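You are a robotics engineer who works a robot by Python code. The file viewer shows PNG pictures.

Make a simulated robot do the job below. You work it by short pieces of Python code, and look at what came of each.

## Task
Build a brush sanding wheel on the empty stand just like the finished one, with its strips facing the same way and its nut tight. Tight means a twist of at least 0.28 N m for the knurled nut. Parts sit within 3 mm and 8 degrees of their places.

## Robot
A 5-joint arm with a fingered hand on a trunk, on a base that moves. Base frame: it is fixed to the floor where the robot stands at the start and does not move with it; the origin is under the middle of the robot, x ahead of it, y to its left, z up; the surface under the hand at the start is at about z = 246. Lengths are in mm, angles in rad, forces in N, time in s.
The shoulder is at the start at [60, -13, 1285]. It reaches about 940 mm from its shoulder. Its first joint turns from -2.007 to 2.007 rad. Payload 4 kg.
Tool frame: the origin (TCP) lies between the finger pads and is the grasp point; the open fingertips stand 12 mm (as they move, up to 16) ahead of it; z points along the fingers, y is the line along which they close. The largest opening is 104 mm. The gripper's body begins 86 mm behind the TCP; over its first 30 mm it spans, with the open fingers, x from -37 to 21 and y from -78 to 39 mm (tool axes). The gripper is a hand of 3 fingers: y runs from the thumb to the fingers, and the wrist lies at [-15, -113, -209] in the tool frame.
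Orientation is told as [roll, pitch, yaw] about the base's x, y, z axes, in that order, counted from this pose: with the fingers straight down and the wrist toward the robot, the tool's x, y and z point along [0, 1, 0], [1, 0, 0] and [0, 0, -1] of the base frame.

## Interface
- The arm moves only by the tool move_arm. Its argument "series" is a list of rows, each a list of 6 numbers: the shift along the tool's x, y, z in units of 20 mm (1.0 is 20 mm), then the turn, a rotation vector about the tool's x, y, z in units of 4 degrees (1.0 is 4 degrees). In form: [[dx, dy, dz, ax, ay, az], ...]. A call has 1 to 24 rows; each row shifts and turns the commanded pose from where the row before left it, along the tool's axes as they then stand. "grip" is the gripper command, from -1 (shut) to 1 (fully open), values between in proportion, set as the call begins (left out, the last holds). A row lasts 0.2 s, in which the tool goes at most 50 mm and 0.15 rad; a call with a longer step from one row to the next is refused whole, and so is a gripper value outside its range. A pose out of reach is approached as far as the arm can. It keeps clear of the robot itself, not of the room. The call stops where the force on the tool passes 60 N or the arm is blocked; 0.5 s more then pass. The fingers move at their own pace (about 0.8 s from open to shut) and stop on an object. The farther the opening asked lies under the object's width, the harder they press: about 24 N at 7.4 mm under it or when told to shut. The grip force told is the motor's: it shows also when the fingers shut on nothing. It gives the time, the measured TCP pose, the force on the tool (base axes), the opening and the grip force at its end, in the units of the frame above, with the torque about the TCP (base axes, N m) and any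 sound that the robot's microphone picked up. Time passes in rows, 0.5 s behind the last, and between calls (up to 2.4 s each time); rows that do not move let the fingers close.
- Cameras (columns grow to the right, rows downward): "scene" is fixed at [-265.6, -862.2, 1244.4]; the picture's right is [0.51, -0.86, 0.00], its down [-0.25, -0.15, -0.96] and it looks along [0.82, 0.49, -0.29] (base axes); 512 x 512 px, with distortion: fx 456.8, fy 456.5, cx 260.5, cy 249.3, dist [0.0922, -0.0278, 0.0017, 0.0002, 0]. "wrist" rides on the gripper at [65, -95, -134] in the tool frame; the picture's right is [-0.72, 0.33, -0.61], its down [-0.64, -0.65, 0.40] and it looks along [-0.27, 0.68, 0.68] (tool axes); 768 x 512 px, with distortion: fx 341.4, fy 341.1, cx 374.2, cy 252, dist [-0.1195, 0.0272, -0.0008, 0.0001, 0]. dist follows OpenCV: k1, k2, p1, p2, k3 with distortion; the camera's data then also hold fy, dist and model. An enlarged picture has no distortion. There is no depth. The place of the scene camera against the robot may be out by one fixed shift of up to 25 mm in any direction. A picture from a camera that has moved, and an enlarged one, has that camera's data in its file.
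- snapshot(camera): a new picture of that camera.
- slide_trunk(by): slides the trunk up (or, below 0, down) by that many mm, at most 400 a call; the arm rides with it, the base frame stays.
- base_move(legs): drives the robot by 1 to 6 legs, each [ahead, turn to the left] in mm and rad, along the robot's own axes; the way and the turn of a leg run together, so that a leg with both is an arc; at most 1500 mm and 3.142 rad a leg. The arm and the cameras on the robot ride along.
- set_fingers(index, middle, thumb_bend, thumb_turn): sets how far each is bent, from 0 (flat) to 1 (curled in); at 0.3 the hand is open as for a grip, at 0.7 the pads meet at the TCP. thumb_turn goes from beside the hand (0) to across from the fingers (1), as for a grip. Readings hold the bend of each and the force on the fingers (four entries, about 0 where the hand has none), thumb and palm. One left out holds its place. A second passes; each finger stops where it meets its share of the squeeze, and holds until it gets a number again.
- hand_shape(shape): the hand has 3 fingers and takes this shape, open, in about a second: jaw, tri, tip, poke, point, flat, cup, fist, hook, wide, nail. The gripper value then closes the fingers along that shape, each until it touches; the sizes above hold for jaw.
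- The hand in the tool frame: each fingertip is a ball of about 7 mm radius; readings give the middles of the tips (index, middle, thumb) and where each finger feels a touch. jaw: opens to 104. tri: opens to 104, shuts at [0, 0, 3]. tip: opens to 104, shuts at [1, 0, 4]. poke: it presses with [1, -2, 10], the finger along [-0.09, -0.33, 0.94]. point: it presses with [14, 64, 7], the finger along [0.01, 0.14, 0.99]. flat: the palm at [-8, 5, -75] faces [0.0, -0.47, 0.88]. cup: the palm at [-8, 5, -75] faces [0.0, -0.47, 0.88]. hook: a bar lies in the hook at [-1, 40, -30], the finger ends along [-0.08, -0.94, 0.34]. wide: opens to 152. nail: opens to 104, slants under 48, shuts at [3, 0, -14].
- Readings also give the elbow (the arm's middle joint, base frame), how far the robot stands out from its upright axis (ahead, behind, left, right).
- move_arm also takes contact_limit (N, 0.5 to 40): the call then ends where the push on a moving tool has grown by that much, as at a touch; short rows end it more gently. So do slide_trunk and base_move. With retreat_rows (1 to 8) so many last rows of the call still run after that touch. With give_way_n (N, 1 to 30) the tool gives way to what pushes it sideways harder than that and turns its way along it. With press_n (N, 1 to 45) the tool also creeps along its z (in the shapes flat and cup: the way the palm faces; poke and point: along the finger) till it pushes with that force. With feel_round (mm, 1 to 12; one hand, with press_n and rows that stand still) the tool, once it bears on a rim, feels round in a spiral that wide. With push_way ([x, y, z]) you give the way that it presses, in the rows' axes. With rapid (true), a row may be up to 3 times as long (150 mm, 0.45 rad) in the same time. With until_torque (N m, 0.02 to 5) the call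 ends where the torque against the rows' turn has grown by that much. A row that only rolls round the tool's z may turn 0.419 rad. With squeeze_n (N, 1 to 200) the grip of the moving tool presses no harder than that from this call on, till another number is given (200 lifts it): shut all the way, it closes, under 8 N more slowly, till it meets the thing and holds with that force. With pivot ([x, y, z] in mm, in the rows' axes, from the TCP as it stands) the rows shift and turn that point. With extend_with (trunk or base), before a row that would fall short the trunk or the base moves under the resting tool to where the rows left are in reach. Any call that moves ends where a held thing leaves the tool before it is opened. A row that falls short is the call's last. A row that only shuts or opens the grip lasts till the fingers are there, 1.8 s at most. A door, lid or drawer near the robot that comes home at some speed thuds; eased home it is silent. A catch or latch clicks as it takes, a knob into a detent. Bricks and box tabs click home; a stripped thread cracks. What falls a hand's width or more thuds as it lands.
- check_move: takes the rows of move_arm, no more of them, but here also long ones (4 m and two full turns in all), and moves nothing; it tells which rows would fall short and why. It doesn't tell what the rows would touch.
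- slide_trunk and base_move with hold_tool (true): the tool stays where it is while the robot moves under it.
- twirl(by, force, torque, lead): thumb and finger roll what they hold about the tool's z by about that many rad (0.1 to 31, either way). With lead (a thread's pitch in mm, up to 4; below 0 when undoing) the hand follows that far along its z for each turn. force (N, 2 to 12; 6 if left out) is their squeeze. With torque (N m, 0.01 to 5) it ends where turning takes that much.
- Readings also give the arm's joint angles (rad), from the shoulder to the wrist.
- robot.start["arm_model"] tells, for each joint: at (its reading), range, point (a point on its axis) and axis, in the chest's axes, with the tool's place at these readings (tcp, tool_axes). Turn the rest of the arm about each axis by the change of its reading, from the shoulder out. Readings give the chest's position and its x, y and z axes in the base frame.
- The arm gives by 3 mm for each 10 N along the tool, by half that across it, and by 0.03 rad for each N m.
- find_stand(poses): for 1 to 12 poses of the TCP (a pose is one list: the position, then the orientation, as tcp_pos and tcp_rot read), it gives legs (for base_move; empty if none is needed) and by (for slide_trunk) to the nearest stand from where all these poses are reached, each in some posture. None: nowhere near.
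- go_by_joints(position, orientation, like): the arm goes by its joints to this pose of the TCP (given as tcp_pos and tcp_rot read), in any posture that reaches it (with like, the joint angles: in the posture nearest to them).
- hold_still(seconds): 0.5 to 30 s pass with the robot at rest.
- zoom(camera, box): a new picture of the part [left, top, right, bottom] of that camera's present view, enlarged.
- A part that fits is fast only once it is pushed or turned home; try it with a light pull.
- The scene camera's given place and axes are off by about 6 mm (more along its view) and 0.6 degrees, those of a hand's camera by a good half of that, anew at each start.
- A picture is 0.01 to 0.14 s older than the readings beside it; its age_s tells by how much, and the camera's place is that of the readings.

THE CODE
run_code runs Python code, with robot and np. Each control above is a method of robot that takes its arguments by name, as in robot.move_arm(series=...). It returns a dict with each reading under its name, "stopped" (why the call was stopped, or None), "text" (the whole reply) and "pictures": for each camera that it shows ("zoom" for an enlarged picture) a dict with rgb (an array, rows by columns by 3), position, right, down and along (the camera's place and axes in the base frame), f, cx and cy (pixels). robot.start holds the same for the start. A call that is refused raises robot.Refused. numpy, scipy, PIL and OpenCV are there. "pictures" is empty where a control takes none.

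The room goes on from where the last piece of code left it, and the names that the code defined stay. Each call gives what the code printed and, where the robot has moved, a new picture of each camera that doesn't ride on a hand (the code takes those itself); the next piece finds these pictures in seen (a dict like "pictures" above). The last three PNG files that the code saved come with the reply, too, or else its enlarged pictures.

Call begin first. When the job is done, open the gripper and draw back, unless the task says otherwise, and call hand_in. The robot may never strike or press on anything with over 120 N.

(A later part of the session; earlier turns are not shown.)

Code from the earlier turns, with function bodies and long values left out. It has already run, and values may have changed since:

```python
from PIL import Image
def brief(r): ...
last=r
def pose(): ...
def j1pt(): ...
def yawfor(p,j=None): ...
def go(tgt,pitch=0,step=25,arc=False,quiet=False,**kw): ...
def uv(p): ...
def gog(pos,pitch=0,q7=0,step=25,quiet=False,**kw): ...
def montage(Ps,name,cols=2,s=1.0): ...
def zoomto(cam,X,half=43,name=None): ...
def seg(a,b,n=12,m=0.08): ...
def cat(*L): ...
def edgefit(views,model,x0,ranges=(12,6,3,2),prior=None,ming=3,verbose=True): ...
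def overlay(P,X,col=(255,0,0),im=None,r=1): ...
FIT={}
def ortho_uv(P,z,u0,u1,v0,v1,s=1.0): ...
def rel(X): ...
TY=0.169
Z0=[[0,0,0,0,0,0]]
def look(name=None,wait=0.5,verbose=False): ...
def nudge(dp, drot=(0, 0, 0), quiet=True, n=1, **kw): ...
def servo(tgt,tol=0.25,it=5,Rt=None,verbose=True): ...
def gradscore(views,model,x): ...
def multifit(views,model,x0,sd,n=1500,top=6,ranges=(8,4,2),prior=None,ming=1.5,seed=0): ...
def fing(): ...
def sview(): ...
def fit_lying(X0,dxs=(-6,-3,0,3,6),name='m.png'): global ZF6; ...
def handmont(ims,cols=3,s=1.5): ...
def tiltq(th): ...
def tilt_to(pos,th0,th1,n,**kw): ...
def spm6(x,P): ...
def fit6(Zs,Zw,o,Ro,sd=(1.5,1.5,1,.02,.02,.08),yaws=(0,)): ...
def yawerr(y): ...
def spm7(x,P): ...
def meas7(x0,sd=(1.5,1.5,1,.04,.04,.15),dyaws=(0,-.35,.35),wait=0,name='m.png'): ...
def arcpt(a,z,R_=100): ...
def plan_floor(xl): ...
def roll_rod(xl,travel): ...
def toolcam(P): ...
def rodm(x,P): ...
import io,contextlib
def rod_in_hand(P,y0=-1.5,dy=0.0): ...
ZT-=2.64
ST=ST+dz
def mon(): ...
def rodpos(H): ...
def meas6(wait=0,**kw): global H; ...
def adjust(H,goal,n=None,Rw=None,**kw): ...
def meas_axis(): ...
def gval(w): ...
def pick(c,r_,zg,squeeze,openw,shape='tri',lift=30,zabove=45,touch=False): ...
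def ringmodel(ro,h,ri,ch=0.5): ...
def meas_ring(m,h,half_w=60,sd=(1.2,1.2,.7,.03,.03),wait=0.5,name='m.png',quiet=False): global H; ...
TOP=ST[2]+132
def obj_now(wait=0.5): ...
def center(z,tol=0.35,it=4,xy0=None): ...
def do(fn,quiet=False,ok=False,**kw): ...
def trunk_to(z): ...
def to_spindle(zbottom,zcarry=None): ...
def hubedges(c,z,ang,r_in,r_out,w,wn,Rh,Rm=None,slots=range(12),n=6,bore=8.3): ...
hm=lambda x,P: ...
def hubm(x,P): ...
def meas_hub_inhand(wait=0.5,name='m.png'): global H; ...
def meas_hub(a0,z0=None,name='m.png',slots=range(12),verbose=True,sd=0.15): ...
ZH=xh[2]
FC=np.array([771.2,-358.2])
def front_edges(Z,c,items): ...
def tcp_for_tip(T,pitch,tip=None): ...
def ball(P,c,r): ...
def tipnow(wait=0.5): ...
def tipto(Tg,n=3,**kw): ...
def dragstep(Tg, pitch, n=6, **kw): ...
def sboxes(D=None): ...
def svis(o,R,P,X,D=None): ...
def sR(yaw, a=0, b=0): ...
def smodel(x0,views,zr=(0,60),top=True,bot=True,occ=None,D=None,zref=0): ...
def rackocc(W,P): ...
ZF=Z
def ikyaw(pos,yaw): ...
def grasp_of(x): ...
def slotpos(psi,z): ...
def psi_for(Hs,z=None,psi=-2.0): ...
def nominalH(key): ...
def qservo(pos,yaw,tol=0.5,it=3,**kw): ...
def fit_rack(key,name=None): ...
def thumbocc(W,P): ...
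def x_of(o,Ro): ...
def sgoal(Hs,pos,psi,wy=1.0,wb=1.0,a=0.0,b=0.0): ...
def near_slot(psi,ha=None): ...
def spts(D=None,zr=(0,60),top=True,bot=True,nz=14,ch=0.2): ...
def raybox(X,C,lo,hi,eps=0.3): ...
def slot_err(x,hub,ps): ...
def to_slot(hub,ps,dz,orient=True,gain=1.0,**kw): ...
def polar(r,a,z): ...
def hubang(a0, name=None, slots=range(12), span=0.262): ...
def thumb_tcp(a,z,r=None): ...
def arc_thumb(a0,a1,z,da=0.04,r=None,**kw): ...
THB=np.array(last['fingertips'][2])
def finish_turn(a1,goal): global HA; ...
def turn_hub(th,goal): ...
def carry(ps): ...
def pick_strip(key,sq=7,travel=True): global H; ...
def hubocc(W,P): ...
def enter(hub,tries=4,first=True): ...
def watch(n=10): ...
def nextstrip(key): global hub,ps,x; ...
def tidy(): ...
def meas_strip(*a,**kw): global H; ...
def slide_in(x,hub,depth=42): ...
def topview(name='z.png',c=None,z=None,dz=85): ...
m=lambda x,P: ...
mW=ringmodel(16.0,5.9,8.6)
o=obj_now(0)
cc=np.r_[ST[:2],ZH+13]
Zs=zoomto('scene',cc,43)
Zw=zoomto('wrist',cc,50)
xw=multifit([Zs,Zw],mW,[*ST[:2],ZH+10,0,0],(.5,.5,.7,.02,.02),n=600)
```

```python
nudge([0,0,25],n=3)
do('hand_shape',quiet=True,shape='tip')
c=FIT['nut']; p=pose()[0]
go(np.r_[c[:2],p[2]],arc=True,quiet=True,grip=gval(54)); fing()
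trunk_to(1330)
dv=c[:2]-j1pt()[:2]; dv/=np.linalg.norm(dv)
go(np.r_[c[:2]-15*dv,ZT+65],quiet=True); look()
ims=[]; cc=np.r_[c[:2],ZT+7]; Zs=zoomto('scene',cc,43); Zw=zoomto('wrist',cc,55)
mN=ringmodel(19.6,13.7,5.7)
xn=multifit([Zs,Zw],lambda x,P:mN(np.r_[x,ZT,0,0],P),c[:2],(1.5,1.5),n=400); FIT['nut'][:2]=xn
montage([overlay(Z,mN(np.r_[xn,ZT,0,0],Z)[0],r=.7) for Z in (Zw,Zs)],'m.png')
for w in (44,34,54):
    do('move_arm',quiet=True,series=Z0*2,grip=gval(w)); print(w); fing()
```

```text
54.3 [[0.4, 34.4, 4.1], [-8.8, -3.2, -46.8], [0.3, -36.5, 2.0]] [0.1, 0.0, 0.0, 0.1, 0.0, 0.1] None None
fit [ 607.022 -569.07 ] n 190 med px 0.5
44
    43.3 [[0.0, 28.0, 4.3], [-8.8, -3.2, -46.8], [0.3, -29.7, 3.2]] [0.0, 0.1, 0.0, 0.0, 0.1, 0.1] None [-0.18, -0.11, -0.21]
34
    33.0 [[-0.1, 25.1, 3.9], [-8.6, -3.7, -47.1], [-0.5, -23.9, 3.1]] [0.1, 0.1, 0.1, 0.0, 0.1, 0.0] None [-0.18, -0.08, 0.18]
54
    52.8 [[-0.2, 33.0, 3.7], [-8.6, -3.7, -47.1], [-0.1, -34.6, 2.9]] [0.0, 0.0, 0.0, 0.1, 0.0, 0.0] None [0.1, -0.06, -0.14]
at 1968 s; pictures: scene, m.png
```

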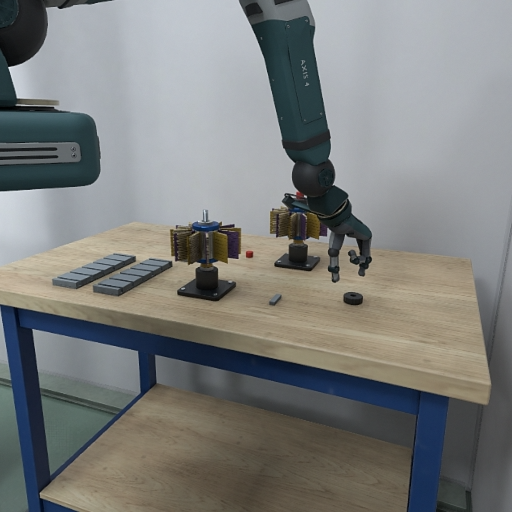

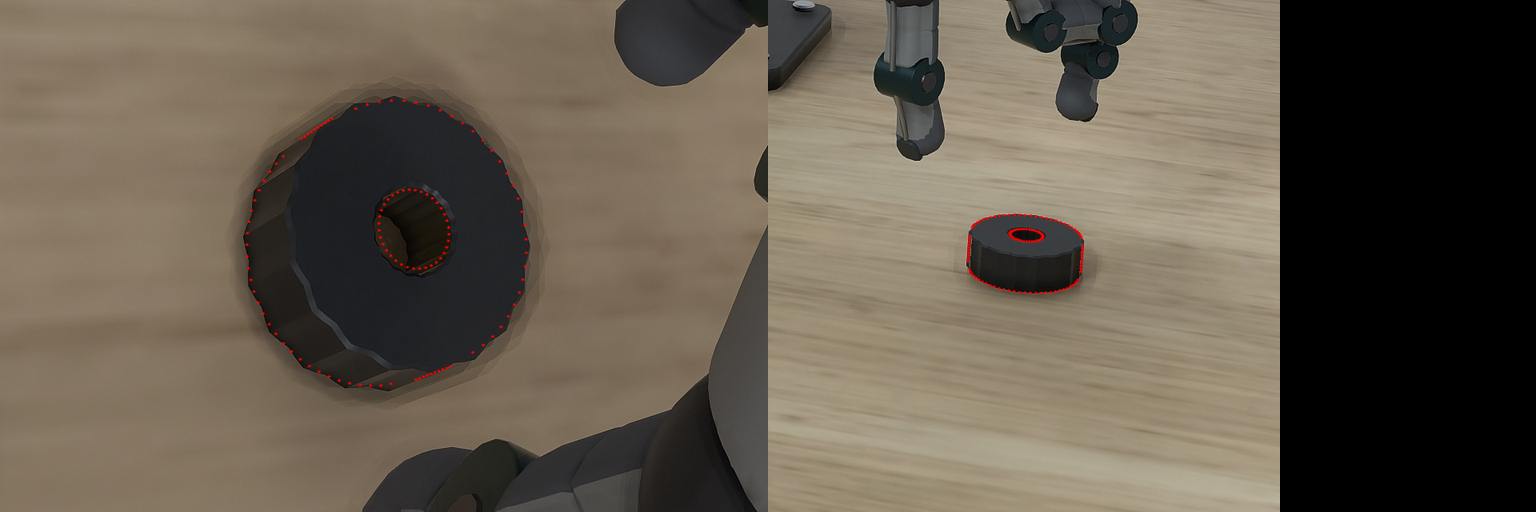

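```python
mN=ringmodel(19.7,13.7,6.3)
c=FIT['nut'][:2]; g=tcp_for_tip(np.r_[c,ZT+9.0],0,np.array([0.1,-0.6,3.6]))
go(g+[0,0,16],quiet=True,step=10); servo(g+[0,0,8],tol=0.4,it=4)
r=nudge([0,0,-8],n=6,contact_limit=2,ok=True); p,R=look(); print(p-g)
do('move_arm',quiet=True,series=Z0*8,grip=-1,squeeze_n=6); fing()
p,R=look(wait=0); H=(R.T@(np.r_[c,ZT]-p),R.T)
nudge([0,0,15],n=4); x=meas_ring(mN,13.7,50,sd=(1,1,1,.05,.05)); fing()
do('hold_still',quiet=True,seconds=4); x=meas_ring(mN,13.7,50,sd=(1,1,1,.05,.05)); fing()
```

```text
err [-0.811  0.036 -8.188] [ 0.972  1.049 -0.381] 202
  err [ 0.277 -0.306  0.031] [ 0.979  1.023 -0.096] 190
  err [-0.241  0.073  0.184] [ 1.107  0.85  -0.1  ] 190
[ 0.747  0.009 -0.037]
    36.6 [[-0.1, 24.5, 3.4], [-9.1, -2.7, -59.3], [0.4, -25.6, 3.1]] [4.8, 0.1, 0.0, 0.1, 4.8, 0.0] [[-0.8, 19.3, 3.8], None, [1.1, -21.2, 2.8]] [0.08, -0.09, -0.19]
H [ 0.268 -0.122 12.214] off axis [ 115.679 -295.712] z-ZT 14.86 tilt [-0.012 -0.008] score 11.2 207
    36.6 [[-0.1, 24.5, 3.4], [-9.1, -2.7, -59.3], [0.4, -25.6, 3.1]] [4.8, 0.0, 0.0, 0.1, 4.8, 0.0] [[0.4, 20.0, 4.7], None, [1.0, -20.9, 3.3]] [0.34, -0.45, -0.5]
H [ 0.308 -0.239 12.219] off axis [ 115.561 -295.596] z-ZT 14.83 tilt [-0.012 -0.003] score 11.4 206
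    36.6 [[-0.1, 24.5, 3.4], [-9.1, -2.7, -59.3], [-0.2, -27.2, 2.3]] [4.6, 0.0, 0.0, 0.1, 4.6, 0.0] [[-0.2, 19.4, 3.7], None, [1.0, -21.3, 3.8]] [0.11, -0.2, -0.15]
at 1982 s; pictures: scene, m.png
```

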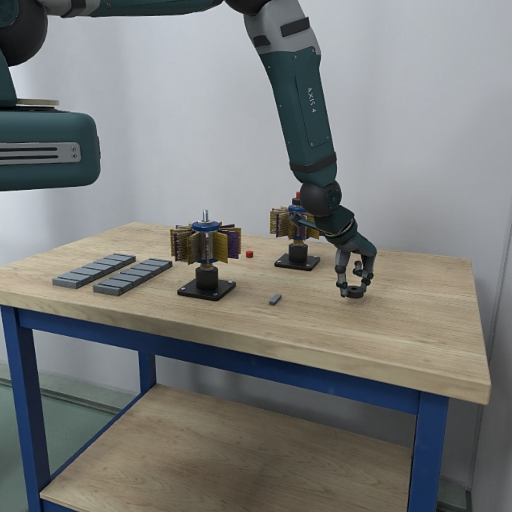

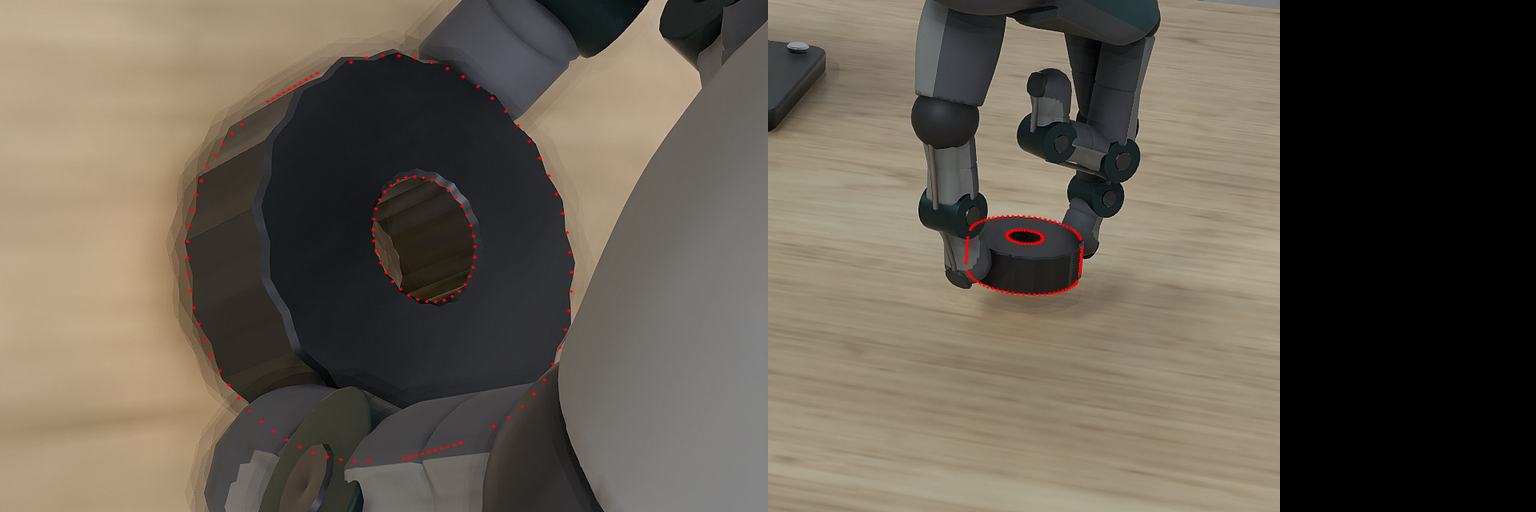

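```python
nudge([0,0,30],n=5)
to_spindle(TOP+7,zcarry=TOP+45)
x=meas_ring(mN,13.7,50,sd=(1,1,1,.05,.05))
center(TOP+2.5,tol=0.3)
x=meas_ring(mN,13.7,50,sd=(.5,.5,.5,.02,.02)); fing(); brief(last)
```

```text
37.2 [[0.8, 22.4, 3.0], [-9.1, -2.7, -59.3], [-0.2, -27.2, 2.3]] [5.5, 0.1, 0.0, 0.0, 5.5, 0.0] [[0.1, 19.0, 3.7], None, [0.9, -20.4, 2.8]] None
H [ 0.591 -0.526 12.064] off axis [-1.85  0.67] z-ZT 188.42 tilt [-0.015 -0.008] score 12.1 509
centered [-0.368  0.635  0.497] it 4
H [ 0.644 -0.622 11.948] off axis [-0.45   0.689] z-ZT 185.2 tilt [ 0.003 -0.003] score 11.7 513
    37.2 [[0.8, 22.4, 3.0], [-9.1, -2.7, -59.3], [-0.2, -27.2, 2.3]] [5.5, 0.1, 0.1, 0.0, 5.4, 0.0] [[1.2, 18.8, 4.1], None, [1.4, -21.2, 2.6]] [0.24, -0.01, -0.63]
t 1997.6 stop None pos [493.3, -273.3, 1048.3] rot [-0.016, 0.022, 0.063] F [-0.5, -0.1, 0.2] M [0.02, -0.01, 0.02] w 37.2 gf 5.9 q [-0.494, 0.876, 0.0, 2.309, 0.0, -0.667, -0.026] base [25.8, -281.4, -0.447]
at 1998 s; pictures: scene, m.png
```

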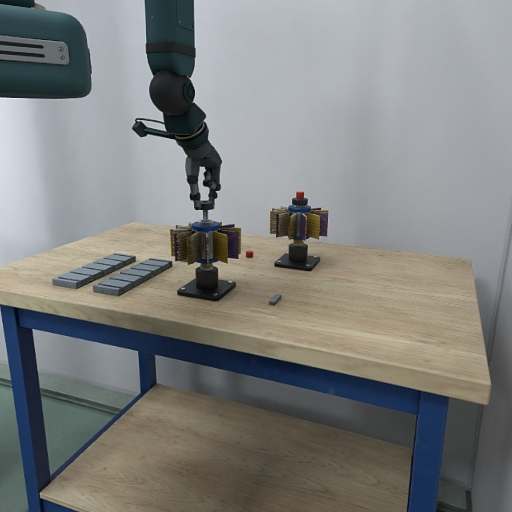

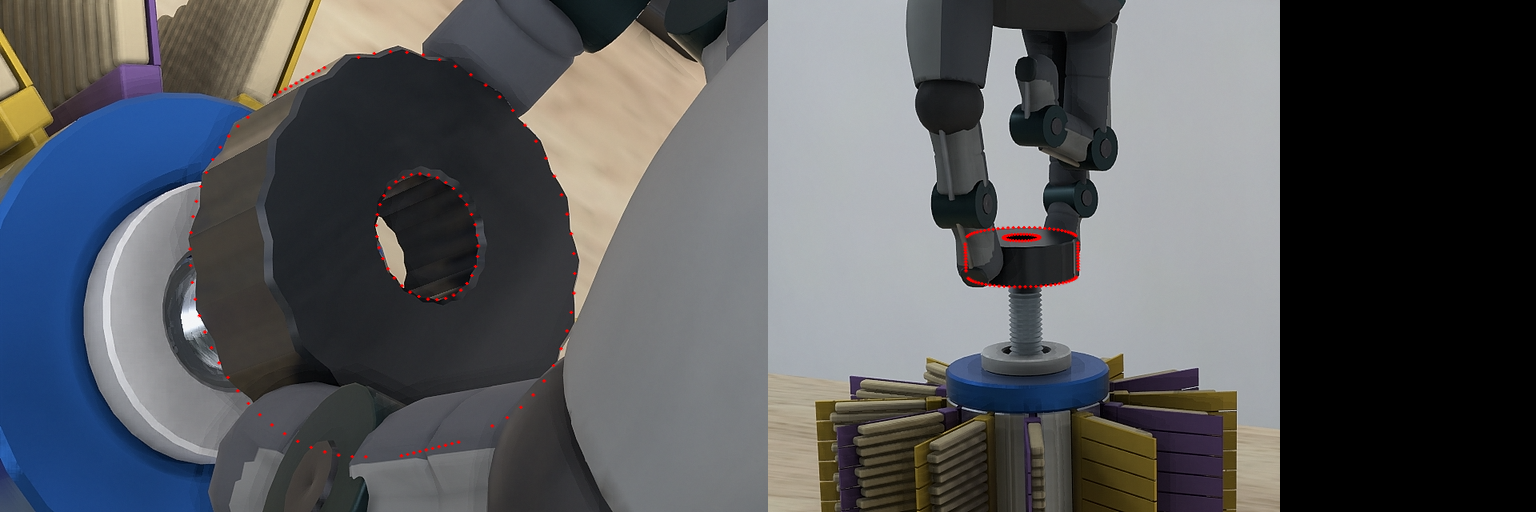

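```python
for i in range(5):
    o=obj_now(); e=np.r_[ST[:2],TOP+1.5]-o; print(e)
    if np.abs(e[:2]).max()<0.3: break
    nudge(e*[0.6,0.6,0.8],n=2,contact_limit=2,ok=True)
r=nudge([0,0,-8],n=12,contact_limit=2,ok=True); brief(r)
x=meas_ring(mN,13.7,50,sd=(.5,.5,.7,.02,.02)); fing(); print(TOP-ZT)
```

```text
[ 0.43  -0.658 -1.598]
[ 0.241 -0.742 -0.191]
[-0.36   0.065  0.062]
[-0.365  0.04   0.038]
[-0.356  0.044  0.042]
t 2005.9 stop None pos [493.9, -273.8, 1037.6] rot [-0.016, 0.024, 0.063] F [-0.6, 0.7, -0.3] M [0.03, 0.02, 0.01] w 35.7 gf 6.0 q [-0.492, 0.909, 0.0, 2.293, 0.0, -0.684, -0.028] base [25.8, -281.4, -0.447]
H [ 0.056 -0.345 12.188] off axis [ 0.157 -0.6  ] z-ZT 174.85 tilt [0.012 0.002] score 11.5 503
    35.6 [[0.5, 23.8, 4.1], [-9.1, -2.7, -59.3], [-0.7, -26.8, 3.2]] [5.0, 0.0, 0.0, 0.0, 5.1, 0.0] [[-0.8, 19.0, 4.1], None, [0.3, -20.3, 2.7]] [0.0, 0.23, -0.46]
182.12135294343648
at 2006 s; pictures: scene, m.png
```

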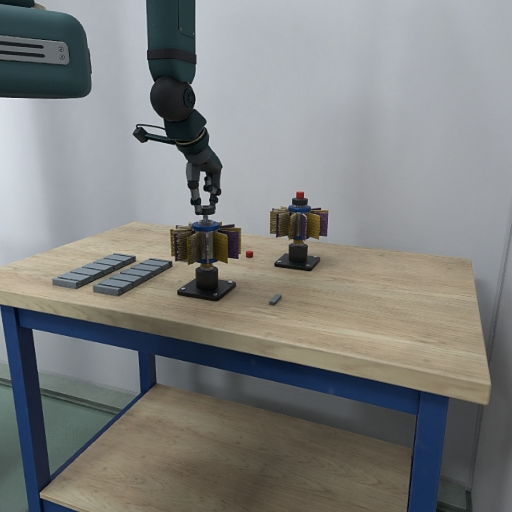

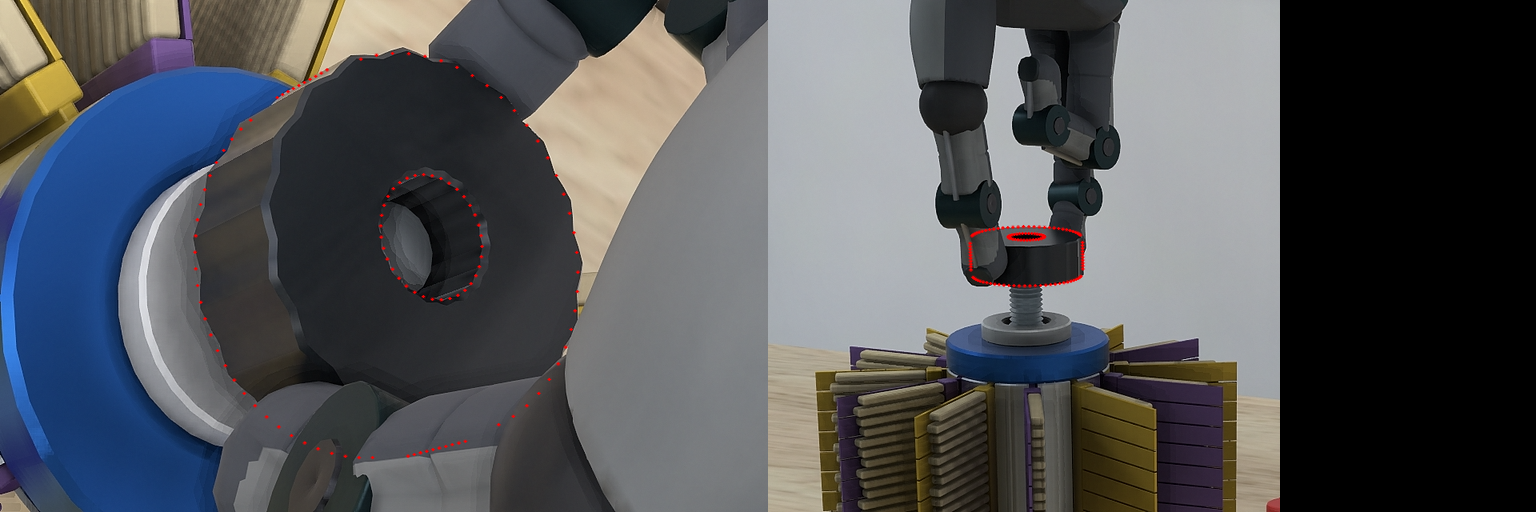

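```python
r=nudge([0,0.3,-18],n=20,contact_limit=2,ok=True); brief(r)
x=meas_ring(mN,13.7,50,sd=(.5,.5,1,.02,.02)); fing()
```

```text
EXTRA move_arm {'stopped in row 13': "the force on the tool changed by as much as was asked; the commanded pose now lies on the row's line, as far along as the tool got"}
t 2009.6 stop stopped in row 13: the force on the tool changed by as much as was asked; the commanded pose now lies on the row's line, as far along as the tool got pos [492.4, -273.3, 1027.1] rot [-0.016, 0.022, 0.063] F [-0.9, 0.5, 0.9] M [-0.02, -0.02, 0.0] w 35.6 gf 5.7 q [-0.492, 0.942, 0.0, 2.278, 0.0, -0.702, -0.026] base [25.8, -281.4, -0.447]
H [ 0.238 -0.103 12.014] off axis [ 0.096 -0.286] z-ZT 165.07 tilt [-0.    -0.016] score 11.5 502
    35.6 [[0.5, 23.8, 4.1], [-9.1, -2.7, -59.3], [-0.7, -26.8, 3.2]] [5.2, 0.0, 0.0, 0.1, 5.4, 0.1] [[-1.2, 18.1, 4.3], None, [0.6, -20.8, 2.6]] [0.03, 0.76, 0.43]
at 2010 s; pictures: scene, m.png
```

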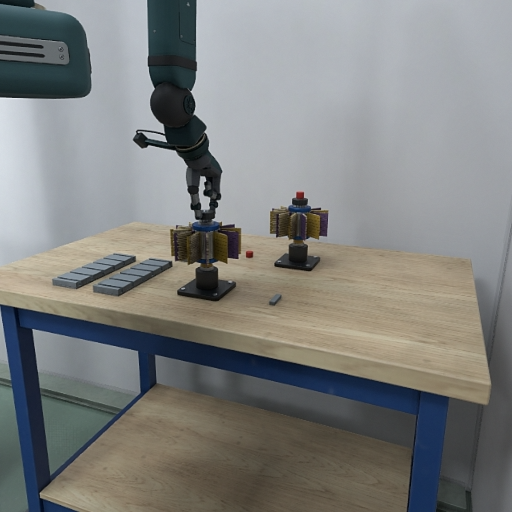

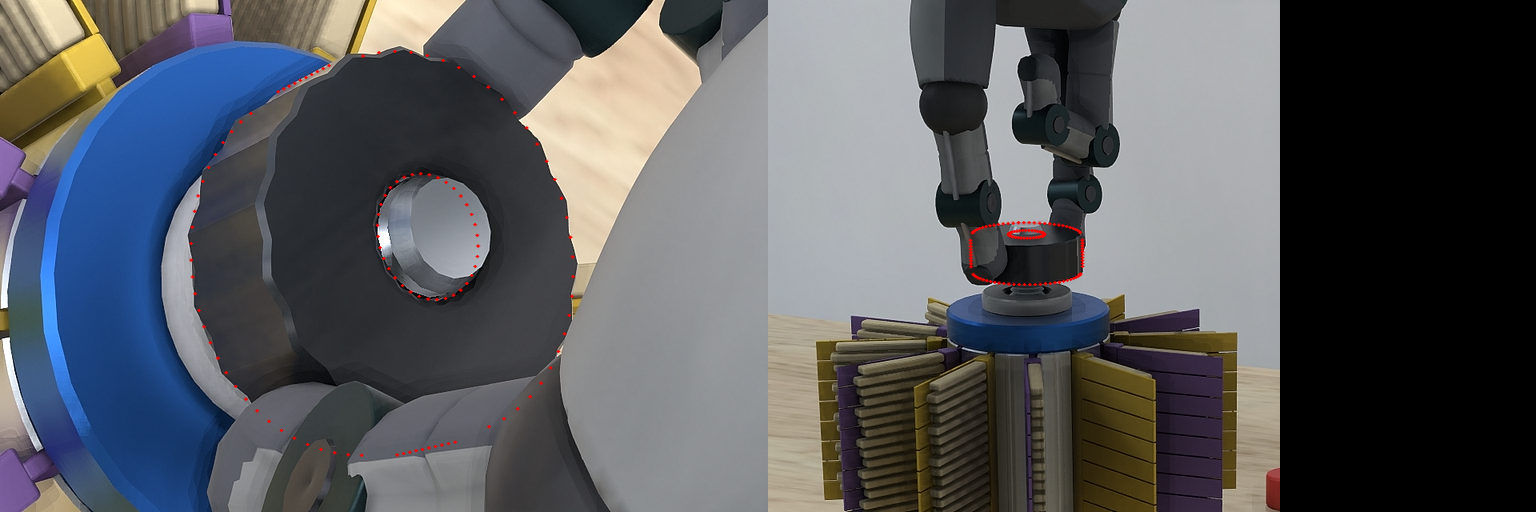

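```python
r=do('twirl',by=3.0,force=6,lead=1.75,torque=0.15,ok=True); print(r['text'])
def meas_nut(z0,name='m.png'):
    look(); cc=np.r_[ST[:2],z0+7]; Zs=zoomto('scene',cc,43); Zw=zoomto('wrist',cc,50)
    with contextlib.redirect_stdout(io.StringIO()): x=multifit([Zs,Zw],mN,[*ST[:2],z0,0,0],(.4,.4,1.2,.015,.015),n=700)
    print('nut off',(x[:2]-ST[:2]).round(2),'z',round(x[2]-ZT,2),'tilt',x[3:].round(3))
    if name: montage([overlay(Z,mN(x,Z)[0],r=.7) for Z in (Zw,Zs)],name)
    return x
xn=meas_nut(ZT+164.5)
```

```text
EXTRA twirl {'fingers rolled': 2.967, 'strokes': 6}
t 2022.8 stop None pos [492.2, -273.3, 1027.0] rot [-0.012, 0.023, 0.057] F [0.2, 0.2, -0.3] M [-0.01, 0.01, 0.0] w 37.3 gf 0.0 q [-0.49, 0.944, 0.0, 2.276, 0.0, -0.703, -0.021] base [25.8, -281.4, -0.447]
time_s: 2022.8
tcp_pos: [492.2, -273.3, 1027.0]
tcp_rot: [-0.012, 0.023, 0.057]
contact_force: [0.2, 0.2, -0.3]
moment: [-0.01, 0.01, 0.0]
gripper_width: 37.3
gripper_force: 0.0
shape: tip
bend: [0.54, 0.96, 0.59, 1.0]
finger forces: [0.1, 0.0, 0.0, 0.0, 0.1, 0.0]
fingertips: [[9.4, 27.1, 4.3], [-8.7, -2.8, -51.3], [-10.8, -29.3, 4.5]]
joint angles: [-0.49, 0.944, 0.0, 2.276, 0.0, -0.703, -0.021]
elbow: [373.8, -293.6, 1593.3]
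trunk travel left (down, up): [-940.0, 50.0]
robot x, y, heading: [25.8, -281.4, -0.447]
stands out: [467.0, 286.0, 326.0, 326.0]
chest position: [25.3, -278.1, 1426.5]
chest axes: [[0.9001, -0.4356, 0.0], [0.4356, 0.9001, -0.0001], [0.0001, 0.0001, 1.0]]
stops so far: 2
fingers rolled: 2.967
strokes: 6
nut off [-0.06 -0.  ] z 163.85 tilt [-0.007 -0.001]
at 2023 s; pictures: scene, m.png
```

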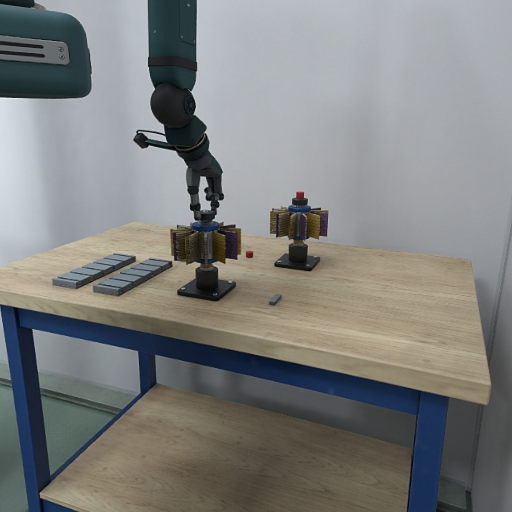

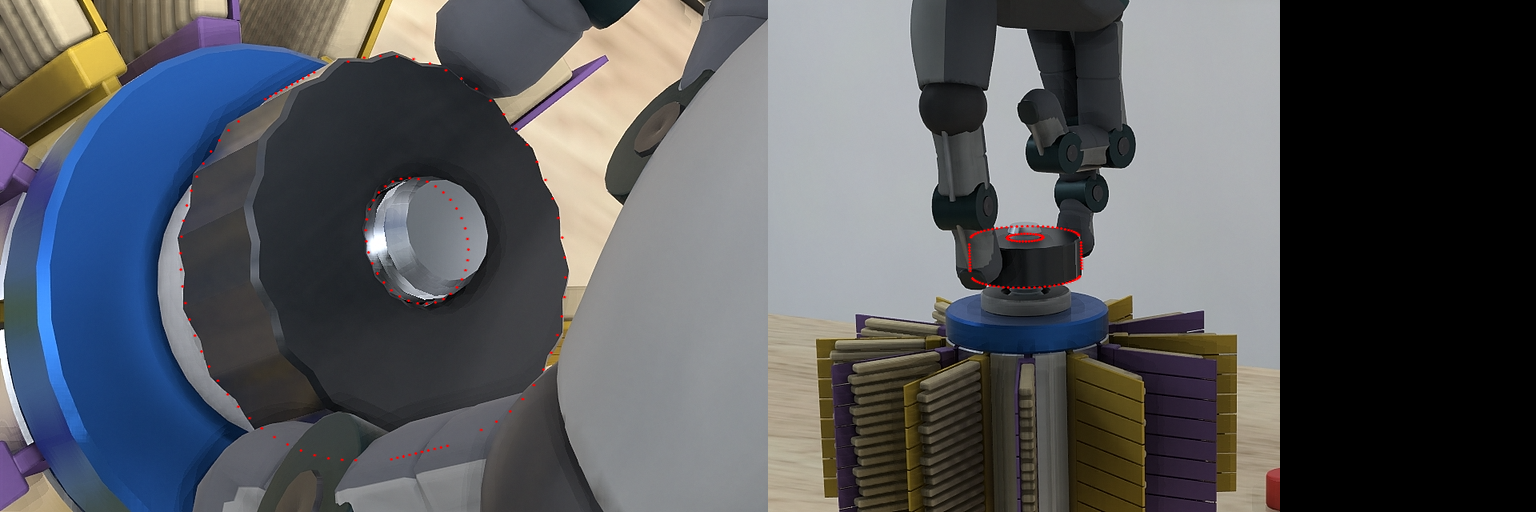

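```python
servo(np.r_[ST[:2]+0.5*np.array([np.cos(0.04),np.sin(0.04)]),xn[2]+11],tol=0.5,it=3)
r=do('twirl',by=6.28,force=6,lead=2.5,torque=0.1,ok=True)
z0=xn[2]; xn=meas_nut(z0-2.5); print(z0-xn[2])
```

```text
err [-0.045  0.621 -1.652] [ 14.291 -21.648 -20.432] 501
  err [ 0.169 -0.374  0.291] [ 11.382   2.378 -19.279] 505
  err [ 0.131 -0.706  0.363] [  4.725  -2.183 -10.326] 510
  err [ 0.06  -0.85  -0.503] [  4.569  -2.205 -10.453] 509
EXTRA twirl {'fingers rolled': 6.283, 'strokes': 11}
t 2052.7 stop None pos [492.1, -272.9, 1025.3] rot [-0.004, 0.004, 0.047] F [-0.4, -0.1, -0.1] M [0.01, -0.01, -0.04] w 36.2 gf 0.1 q [-0.492, 0.956, 0.0, 2.283, 0.0, -0.742, -0.007] base [25.8, -281.4, -0.447]
nut off [0.11 0.07] z 161.46 tilt [-0.    -0.005]
2.391844564246753
at 2053 s; pictures: scene, m.png
```

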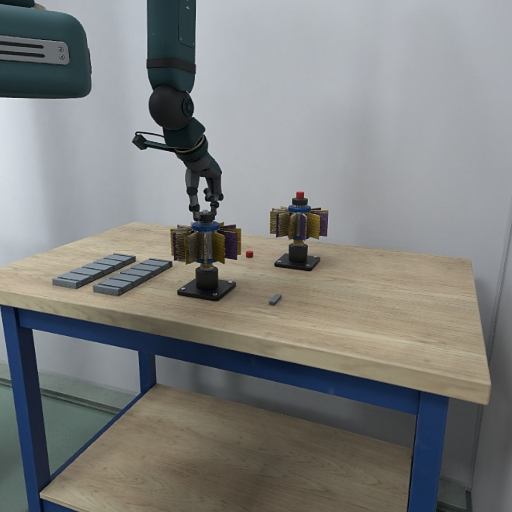

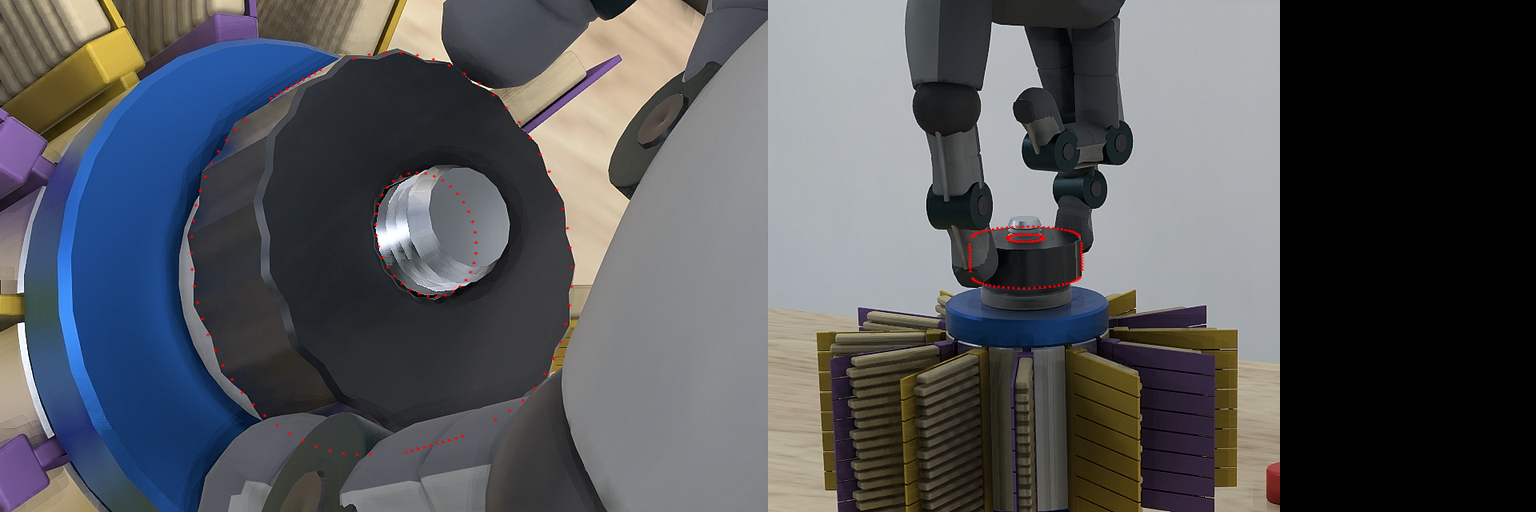

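```python
def wheel_pts(phi,yaw,c,z,r0=22.1):
    R=sR(yaw); o=np.r_[c[:2]+r0*np.array([np.cos(phi),np.sin(phi)]),z]
    L=[seg([9.5,-2.7,0],[13.6,-2.7,0],5),seg([9.5,2.7,0],[13.6,2.7,0],5),seg([15,-2.8,0],[53,-2.8,0],16),seg([47.5,-1.9,0],[53,-1.9,0],5),seg([15,2.1,-.5],[45,2.1,-.5],12)]
    X,t=cat(*L); return X@R.T+o,t@R.T
def meas_wheel(Z,c,a0,name='z.png'):
    out=[]; im=np.asarray(Z['rgb']).copy()
    for k in range(12):
        a=a0+k*np.pi/6; m=lambda x,P:wheel_pts(x[0],x[1],c,ZH-0.7)
        G=[(p_,p_+y_) for p_ in a+np.arange(-0.12,0.121,0.01) for y_ in np.arange(-0.1,0.101,0.0125)]
        sc=[gradscore([Z],m,g) for g in G]; x=edgefit([Z],m,np.array(G[int(np.argmax(sc))]),ranges=(2,1.5),verbose=False,prior=[.02,.02])
        out.append([x[0]-a,x[1]-a,max(sc)]); im=overlay(Z,m(x,Z)[0],im=im,r=0.8)
    out=np.array(out); print('slot',out[:,0].round(3),'\nyaw ',out[:,1].round(3),'\nsc',out[:,2].round(1)); print('median slot',np.median(out[:,0]).round(3),'yaw',np.median(out[:,1]).round(3))
    if name: Image.fromarray(im).save(name)
    return out
def topview(name='z.png',c=None,dz=100):
    c=ST if c is None else c; yw=yawfor(c); f=np.array([np.cos(yw),np.sin(yw)]); l=np.array([-f[1],f[0]])
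    go(np.r_[c[:2]+25*f-75*l,ZH+dz],quiet=True); look()
    Z=zoomto('wrist',np.r_[c[:2],ZH],150); u_,v_=uv(c)
    im=ortho_uv(Z,ZH-0.5,u_-100,u_+100,v_-100,v_+100,s=4); Image.fromarray(im).save(name); return Z
do('move_arm',quiet=True,series=Z0*3,grip=gval(60)); nudge([0,0,30],n=5); nudge([0,0,35],n=3)
do('hand_shape',quiet=True,shape='tri')
Zt=topview('za.png')
o=meas_wheel(Zt,ST,TY,'zb.png')
print('finished'); of=meas_wheel(ZF,np.r_[FC[:2],0],TY,None)
```

```text
slot [-0.014 -0.064 -0.049 -0.055 -0.052 -0.059 -0.063 -0.062 -0.047 -0.047 -0.047 -0.054] 
yaw  [-0.063 -0.066 -0.067 -0.082 -0.062 -0.078 -0.077 -0.079  0.001 -0.011 -0.032 -0.02 ] 
sc [7.5 7.8 8.  7.9 8.  8.  8.  7.9 8.  7.9 7.8 7.3]
median slot -0.053 yaw -0.064
finished
slot [ 0.018  0.03   0.008 -0.039 -0.03  -0.037 -0.038 -0.011 -0.004  0.005  0.011  0.022] 
yaw  [-0.001  0.005  0.015  0.067  0.045  0.034  0.039  0.    -0.001  0.     0.003 -0.003] 
sc [7.6 7.7 7.8 7.8 6.1 6.2 8.  8.  8.  7.8 7.8 7.7]
median slot 0.0 yaw 0.004
at 2063 s; pictures: scene, za.png, zb.png
```

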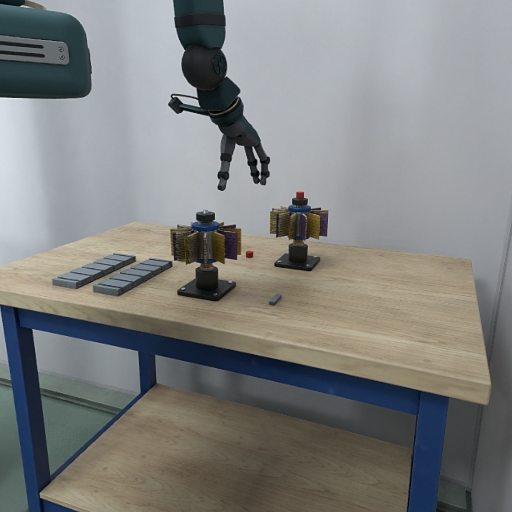

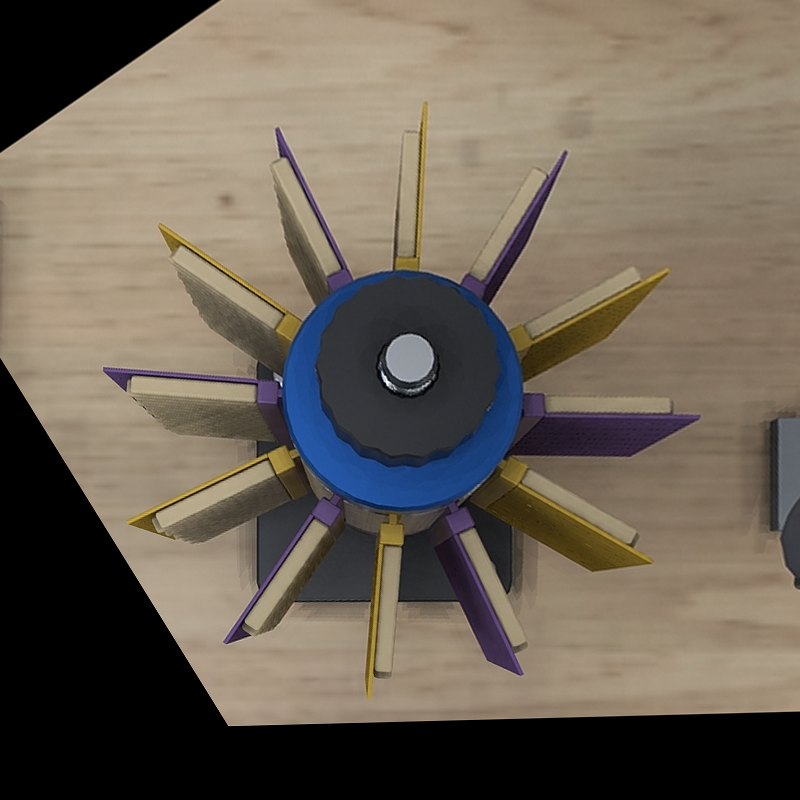

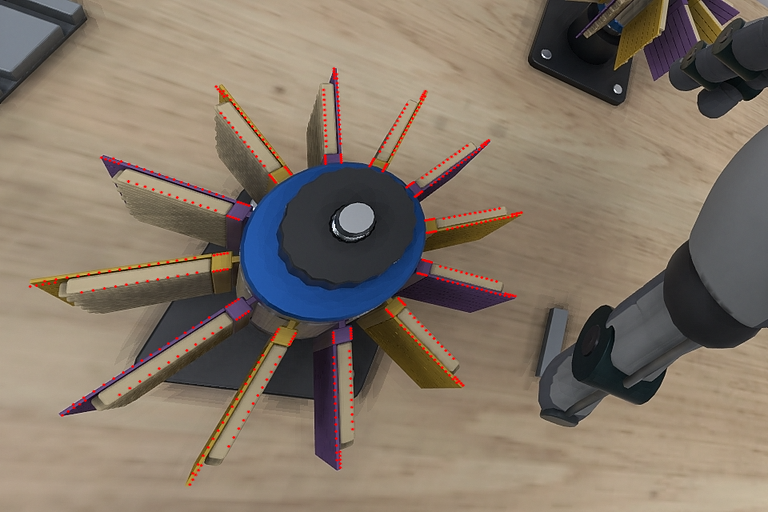

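```python
th=TY-np.pi/2-0.056; a=th-0.23; goal=TY-np.pi/2+0.058
gog(thumb_tcp(a,ZH+30),0,0,step=12,quiet=True)
servo(thumb_tcp(a,ZH+12),tol=0.6,it=3,verbose=False)
nudge([0,0,-20],n=8,contact_limit=2)
p,R=look(); T=p+R@THB; d=T[:2]-ST[:2]; a=np.arctan2(d[1],d[0]); print(np.hypot(*d),a)
a1=goal-0.152
arc_thumb(a,a1,ZH-8,da=0.02,contact_limit=4); p,R=look(); T=p+R@THB; d=T[:2]-ST[:2]; print(np.hypot(*d),np.arctan2(d[1],d[0]),a1); fing()
arc_thumb(a1,a1-0.07,ZH-8); nudge([0,0,30],n=5); nudge([0,0,45],n=3)
Zt=topview('za.png'); o=meas_wheel(Zt,ST,TY,'zb.png')
```

```text
61.75513150759512 -1.690085114287509
62.05938965999796 -1.5101529569362884 -1.4957963267948964
    97.3 [[8.9, 59.3, 2.7], [-10.2, 59.2, 3.8], [-0.4, -60.3, 0.8]] [0.0, 0.0, 0.1, 0.0, 0.1, 0.0] None [-0.16, 0.23, 0.12]
zoom pose differs [-0.1  0.   0. ]
slot [ 0.034 -0.002  0.004 -0.007 -0.009 -0.008 -0.004  0.     0.023  0.037  0.021  0.021] 
yaw  [ 0.011 -0.004 -0.004 -0.018  0.005 -0.015 -0.015 -0.017  0.06   0.037  0.034  0.04 ] 
sc [7.6 7.9 8.  8.  8.  8.  8.  8.  8.  7.9 7.9 7.3]
median slot 0.002 yaw 0.0
at 2094 s; pictures: scene, za.png, zb.png
```

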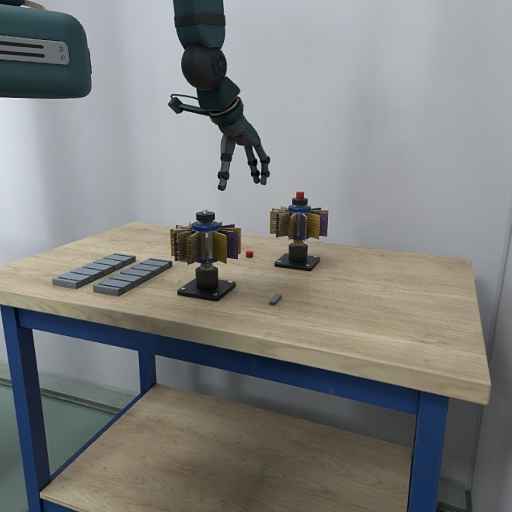

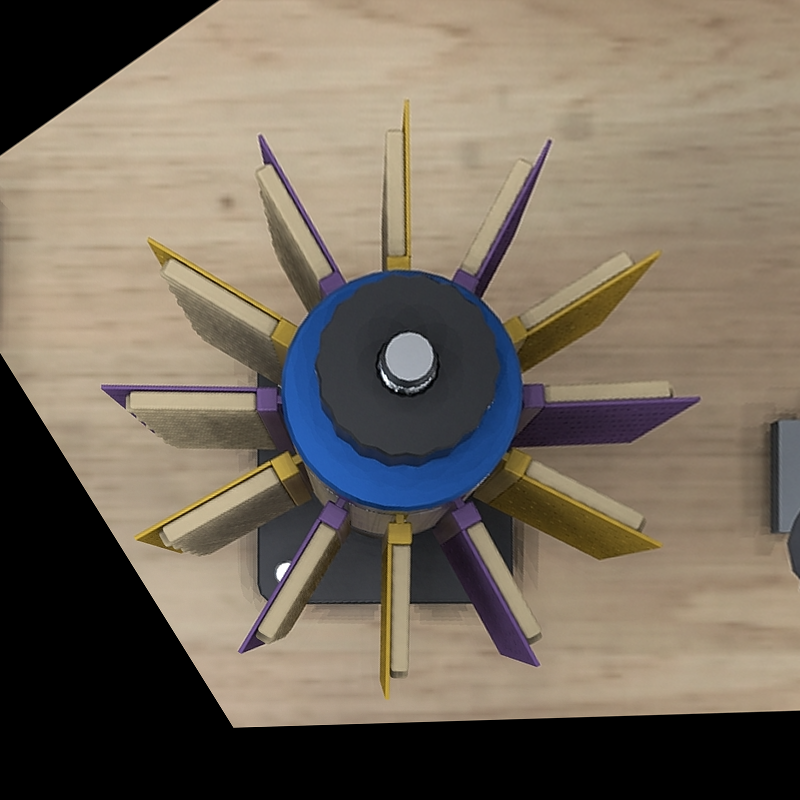

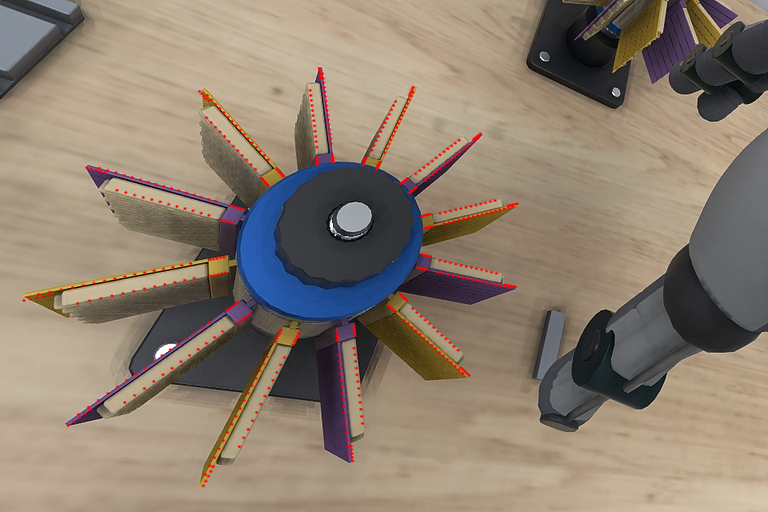

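```python
a=-1.62
gog(thumb_tcp(a,ZH+30),0,0,step=12,quiet=True)
servo(thumb_tcp(a,ZH+12),tol=0.6,it=3,verbose=False)
nudge([0,0,-20],n=8,contact_limit=2)
def thumb_a():
    p,R=look(); T=p+R@THB; d=T[:2]-ST[:2]; return np.arctan2(d[1],d[0])
a=thumb_a(); a1=-1.448
for i in range(3):
    arc_thumb(a,a1,ZH-8,da=0.02,contact_limit=4); a=thumb_a(); print(a,last['finger forces'][4])
    if a>a1-0.006: break
arc_thumb(a1,a1-0.07,ZH-8); nudge([0,0,30],n=5); nudge([0,0,45],n=3)
Zt=topview('za.png'); o=meas_wheel(Zt,ST,TY,None)
```

```text
-1.453878116844999 0.3
zoom pose differs [-0.1  0.   0. ]
slot [0.107 0.071 0.076 0.063 0.073 0.066 0.075 0.084 0.115 0.116 0.114 0.095] 
yaw  [0.096 0.075 0.077 0.082 0.079 0.066 0.064 0.062 0.133 0.141 0.107 0.125] 
sc [7.7 7.9 7.9 8.  8.  7.9 7.9 7.9 7.8 7.9 7.7 6.8]
median slot 0.08 yaw 0.08
at 2127 s; pictures: scene, za.png
```

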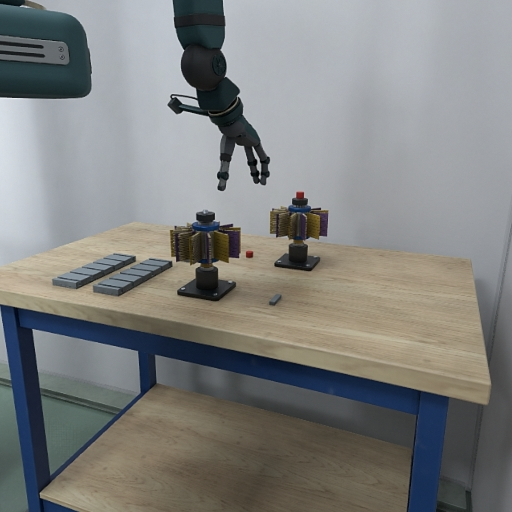

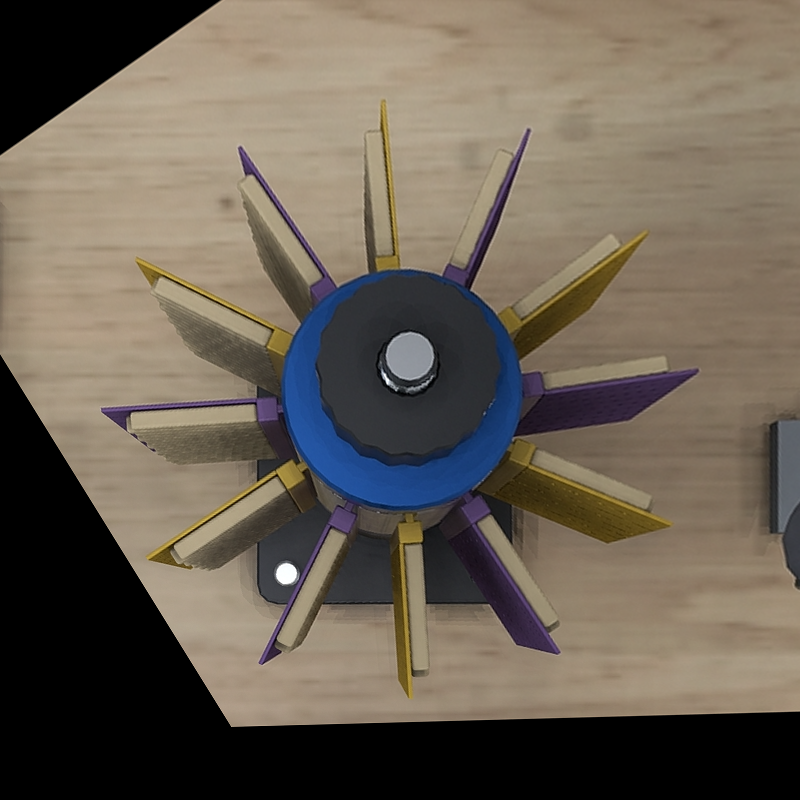

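```python
do('hand_shape',quiet=True,shape='tip')
cn=ST[:2]+0.5*np.array([np.cos(0.04),np.sin(0.04)])
go(np.r_[cn,ZH+80],quiet=True,grip=gval(54))
go(np.r_[cn,xn[2]+32],quiet=True,step=10); servo(np.r_[cn,xn[2]+30],tol=0.5,it=3,verbose=False)
nudge([0,0,-19],n=6,contact_limit=2); servo(np.r_[cn,xn[2]+11],tol=0.5,it=2)
r=do('twirl',by=12,force=6,lead=2.5,torque=0.1,ok=True); print(r['stopped'])
xn=meas_nut(ZT+158.5)
```

```text
err [-0.725 -0.001 -0.414] [ 1.091  4.476 -3.713] 501
  err [ 0.175  0.394 -0.308] [ 1.564  4.532 -3.425] 500
  err [-0.159 -1.209  0.732] [-0.875 -7.62  -3.031] 505
EXTRA twirl {'fingers rolled': 9.111, 'strokes': 14}
t 2170.9 stop the twist at the wrist rose to the torque asked for pos [493.2, -272.7, 1018.5] rot [0.003, 0.009, 0.04] F [0.8, 0.3, -0.4] M [0.0, -0.02, -0.02] w 42.2 gf 0.2 q [-0.492, 0.977, 0.0, 2.269, 0.0, -0.742, 0.003] base [25.8, -281.4, -0.447]
the twist at the wrist rose to the torque asked for
nut off [ 0.22 -0.12] z 158.11 tilt [-0.008  0.001]
at 2171 s; pictures: scene, m.png
```

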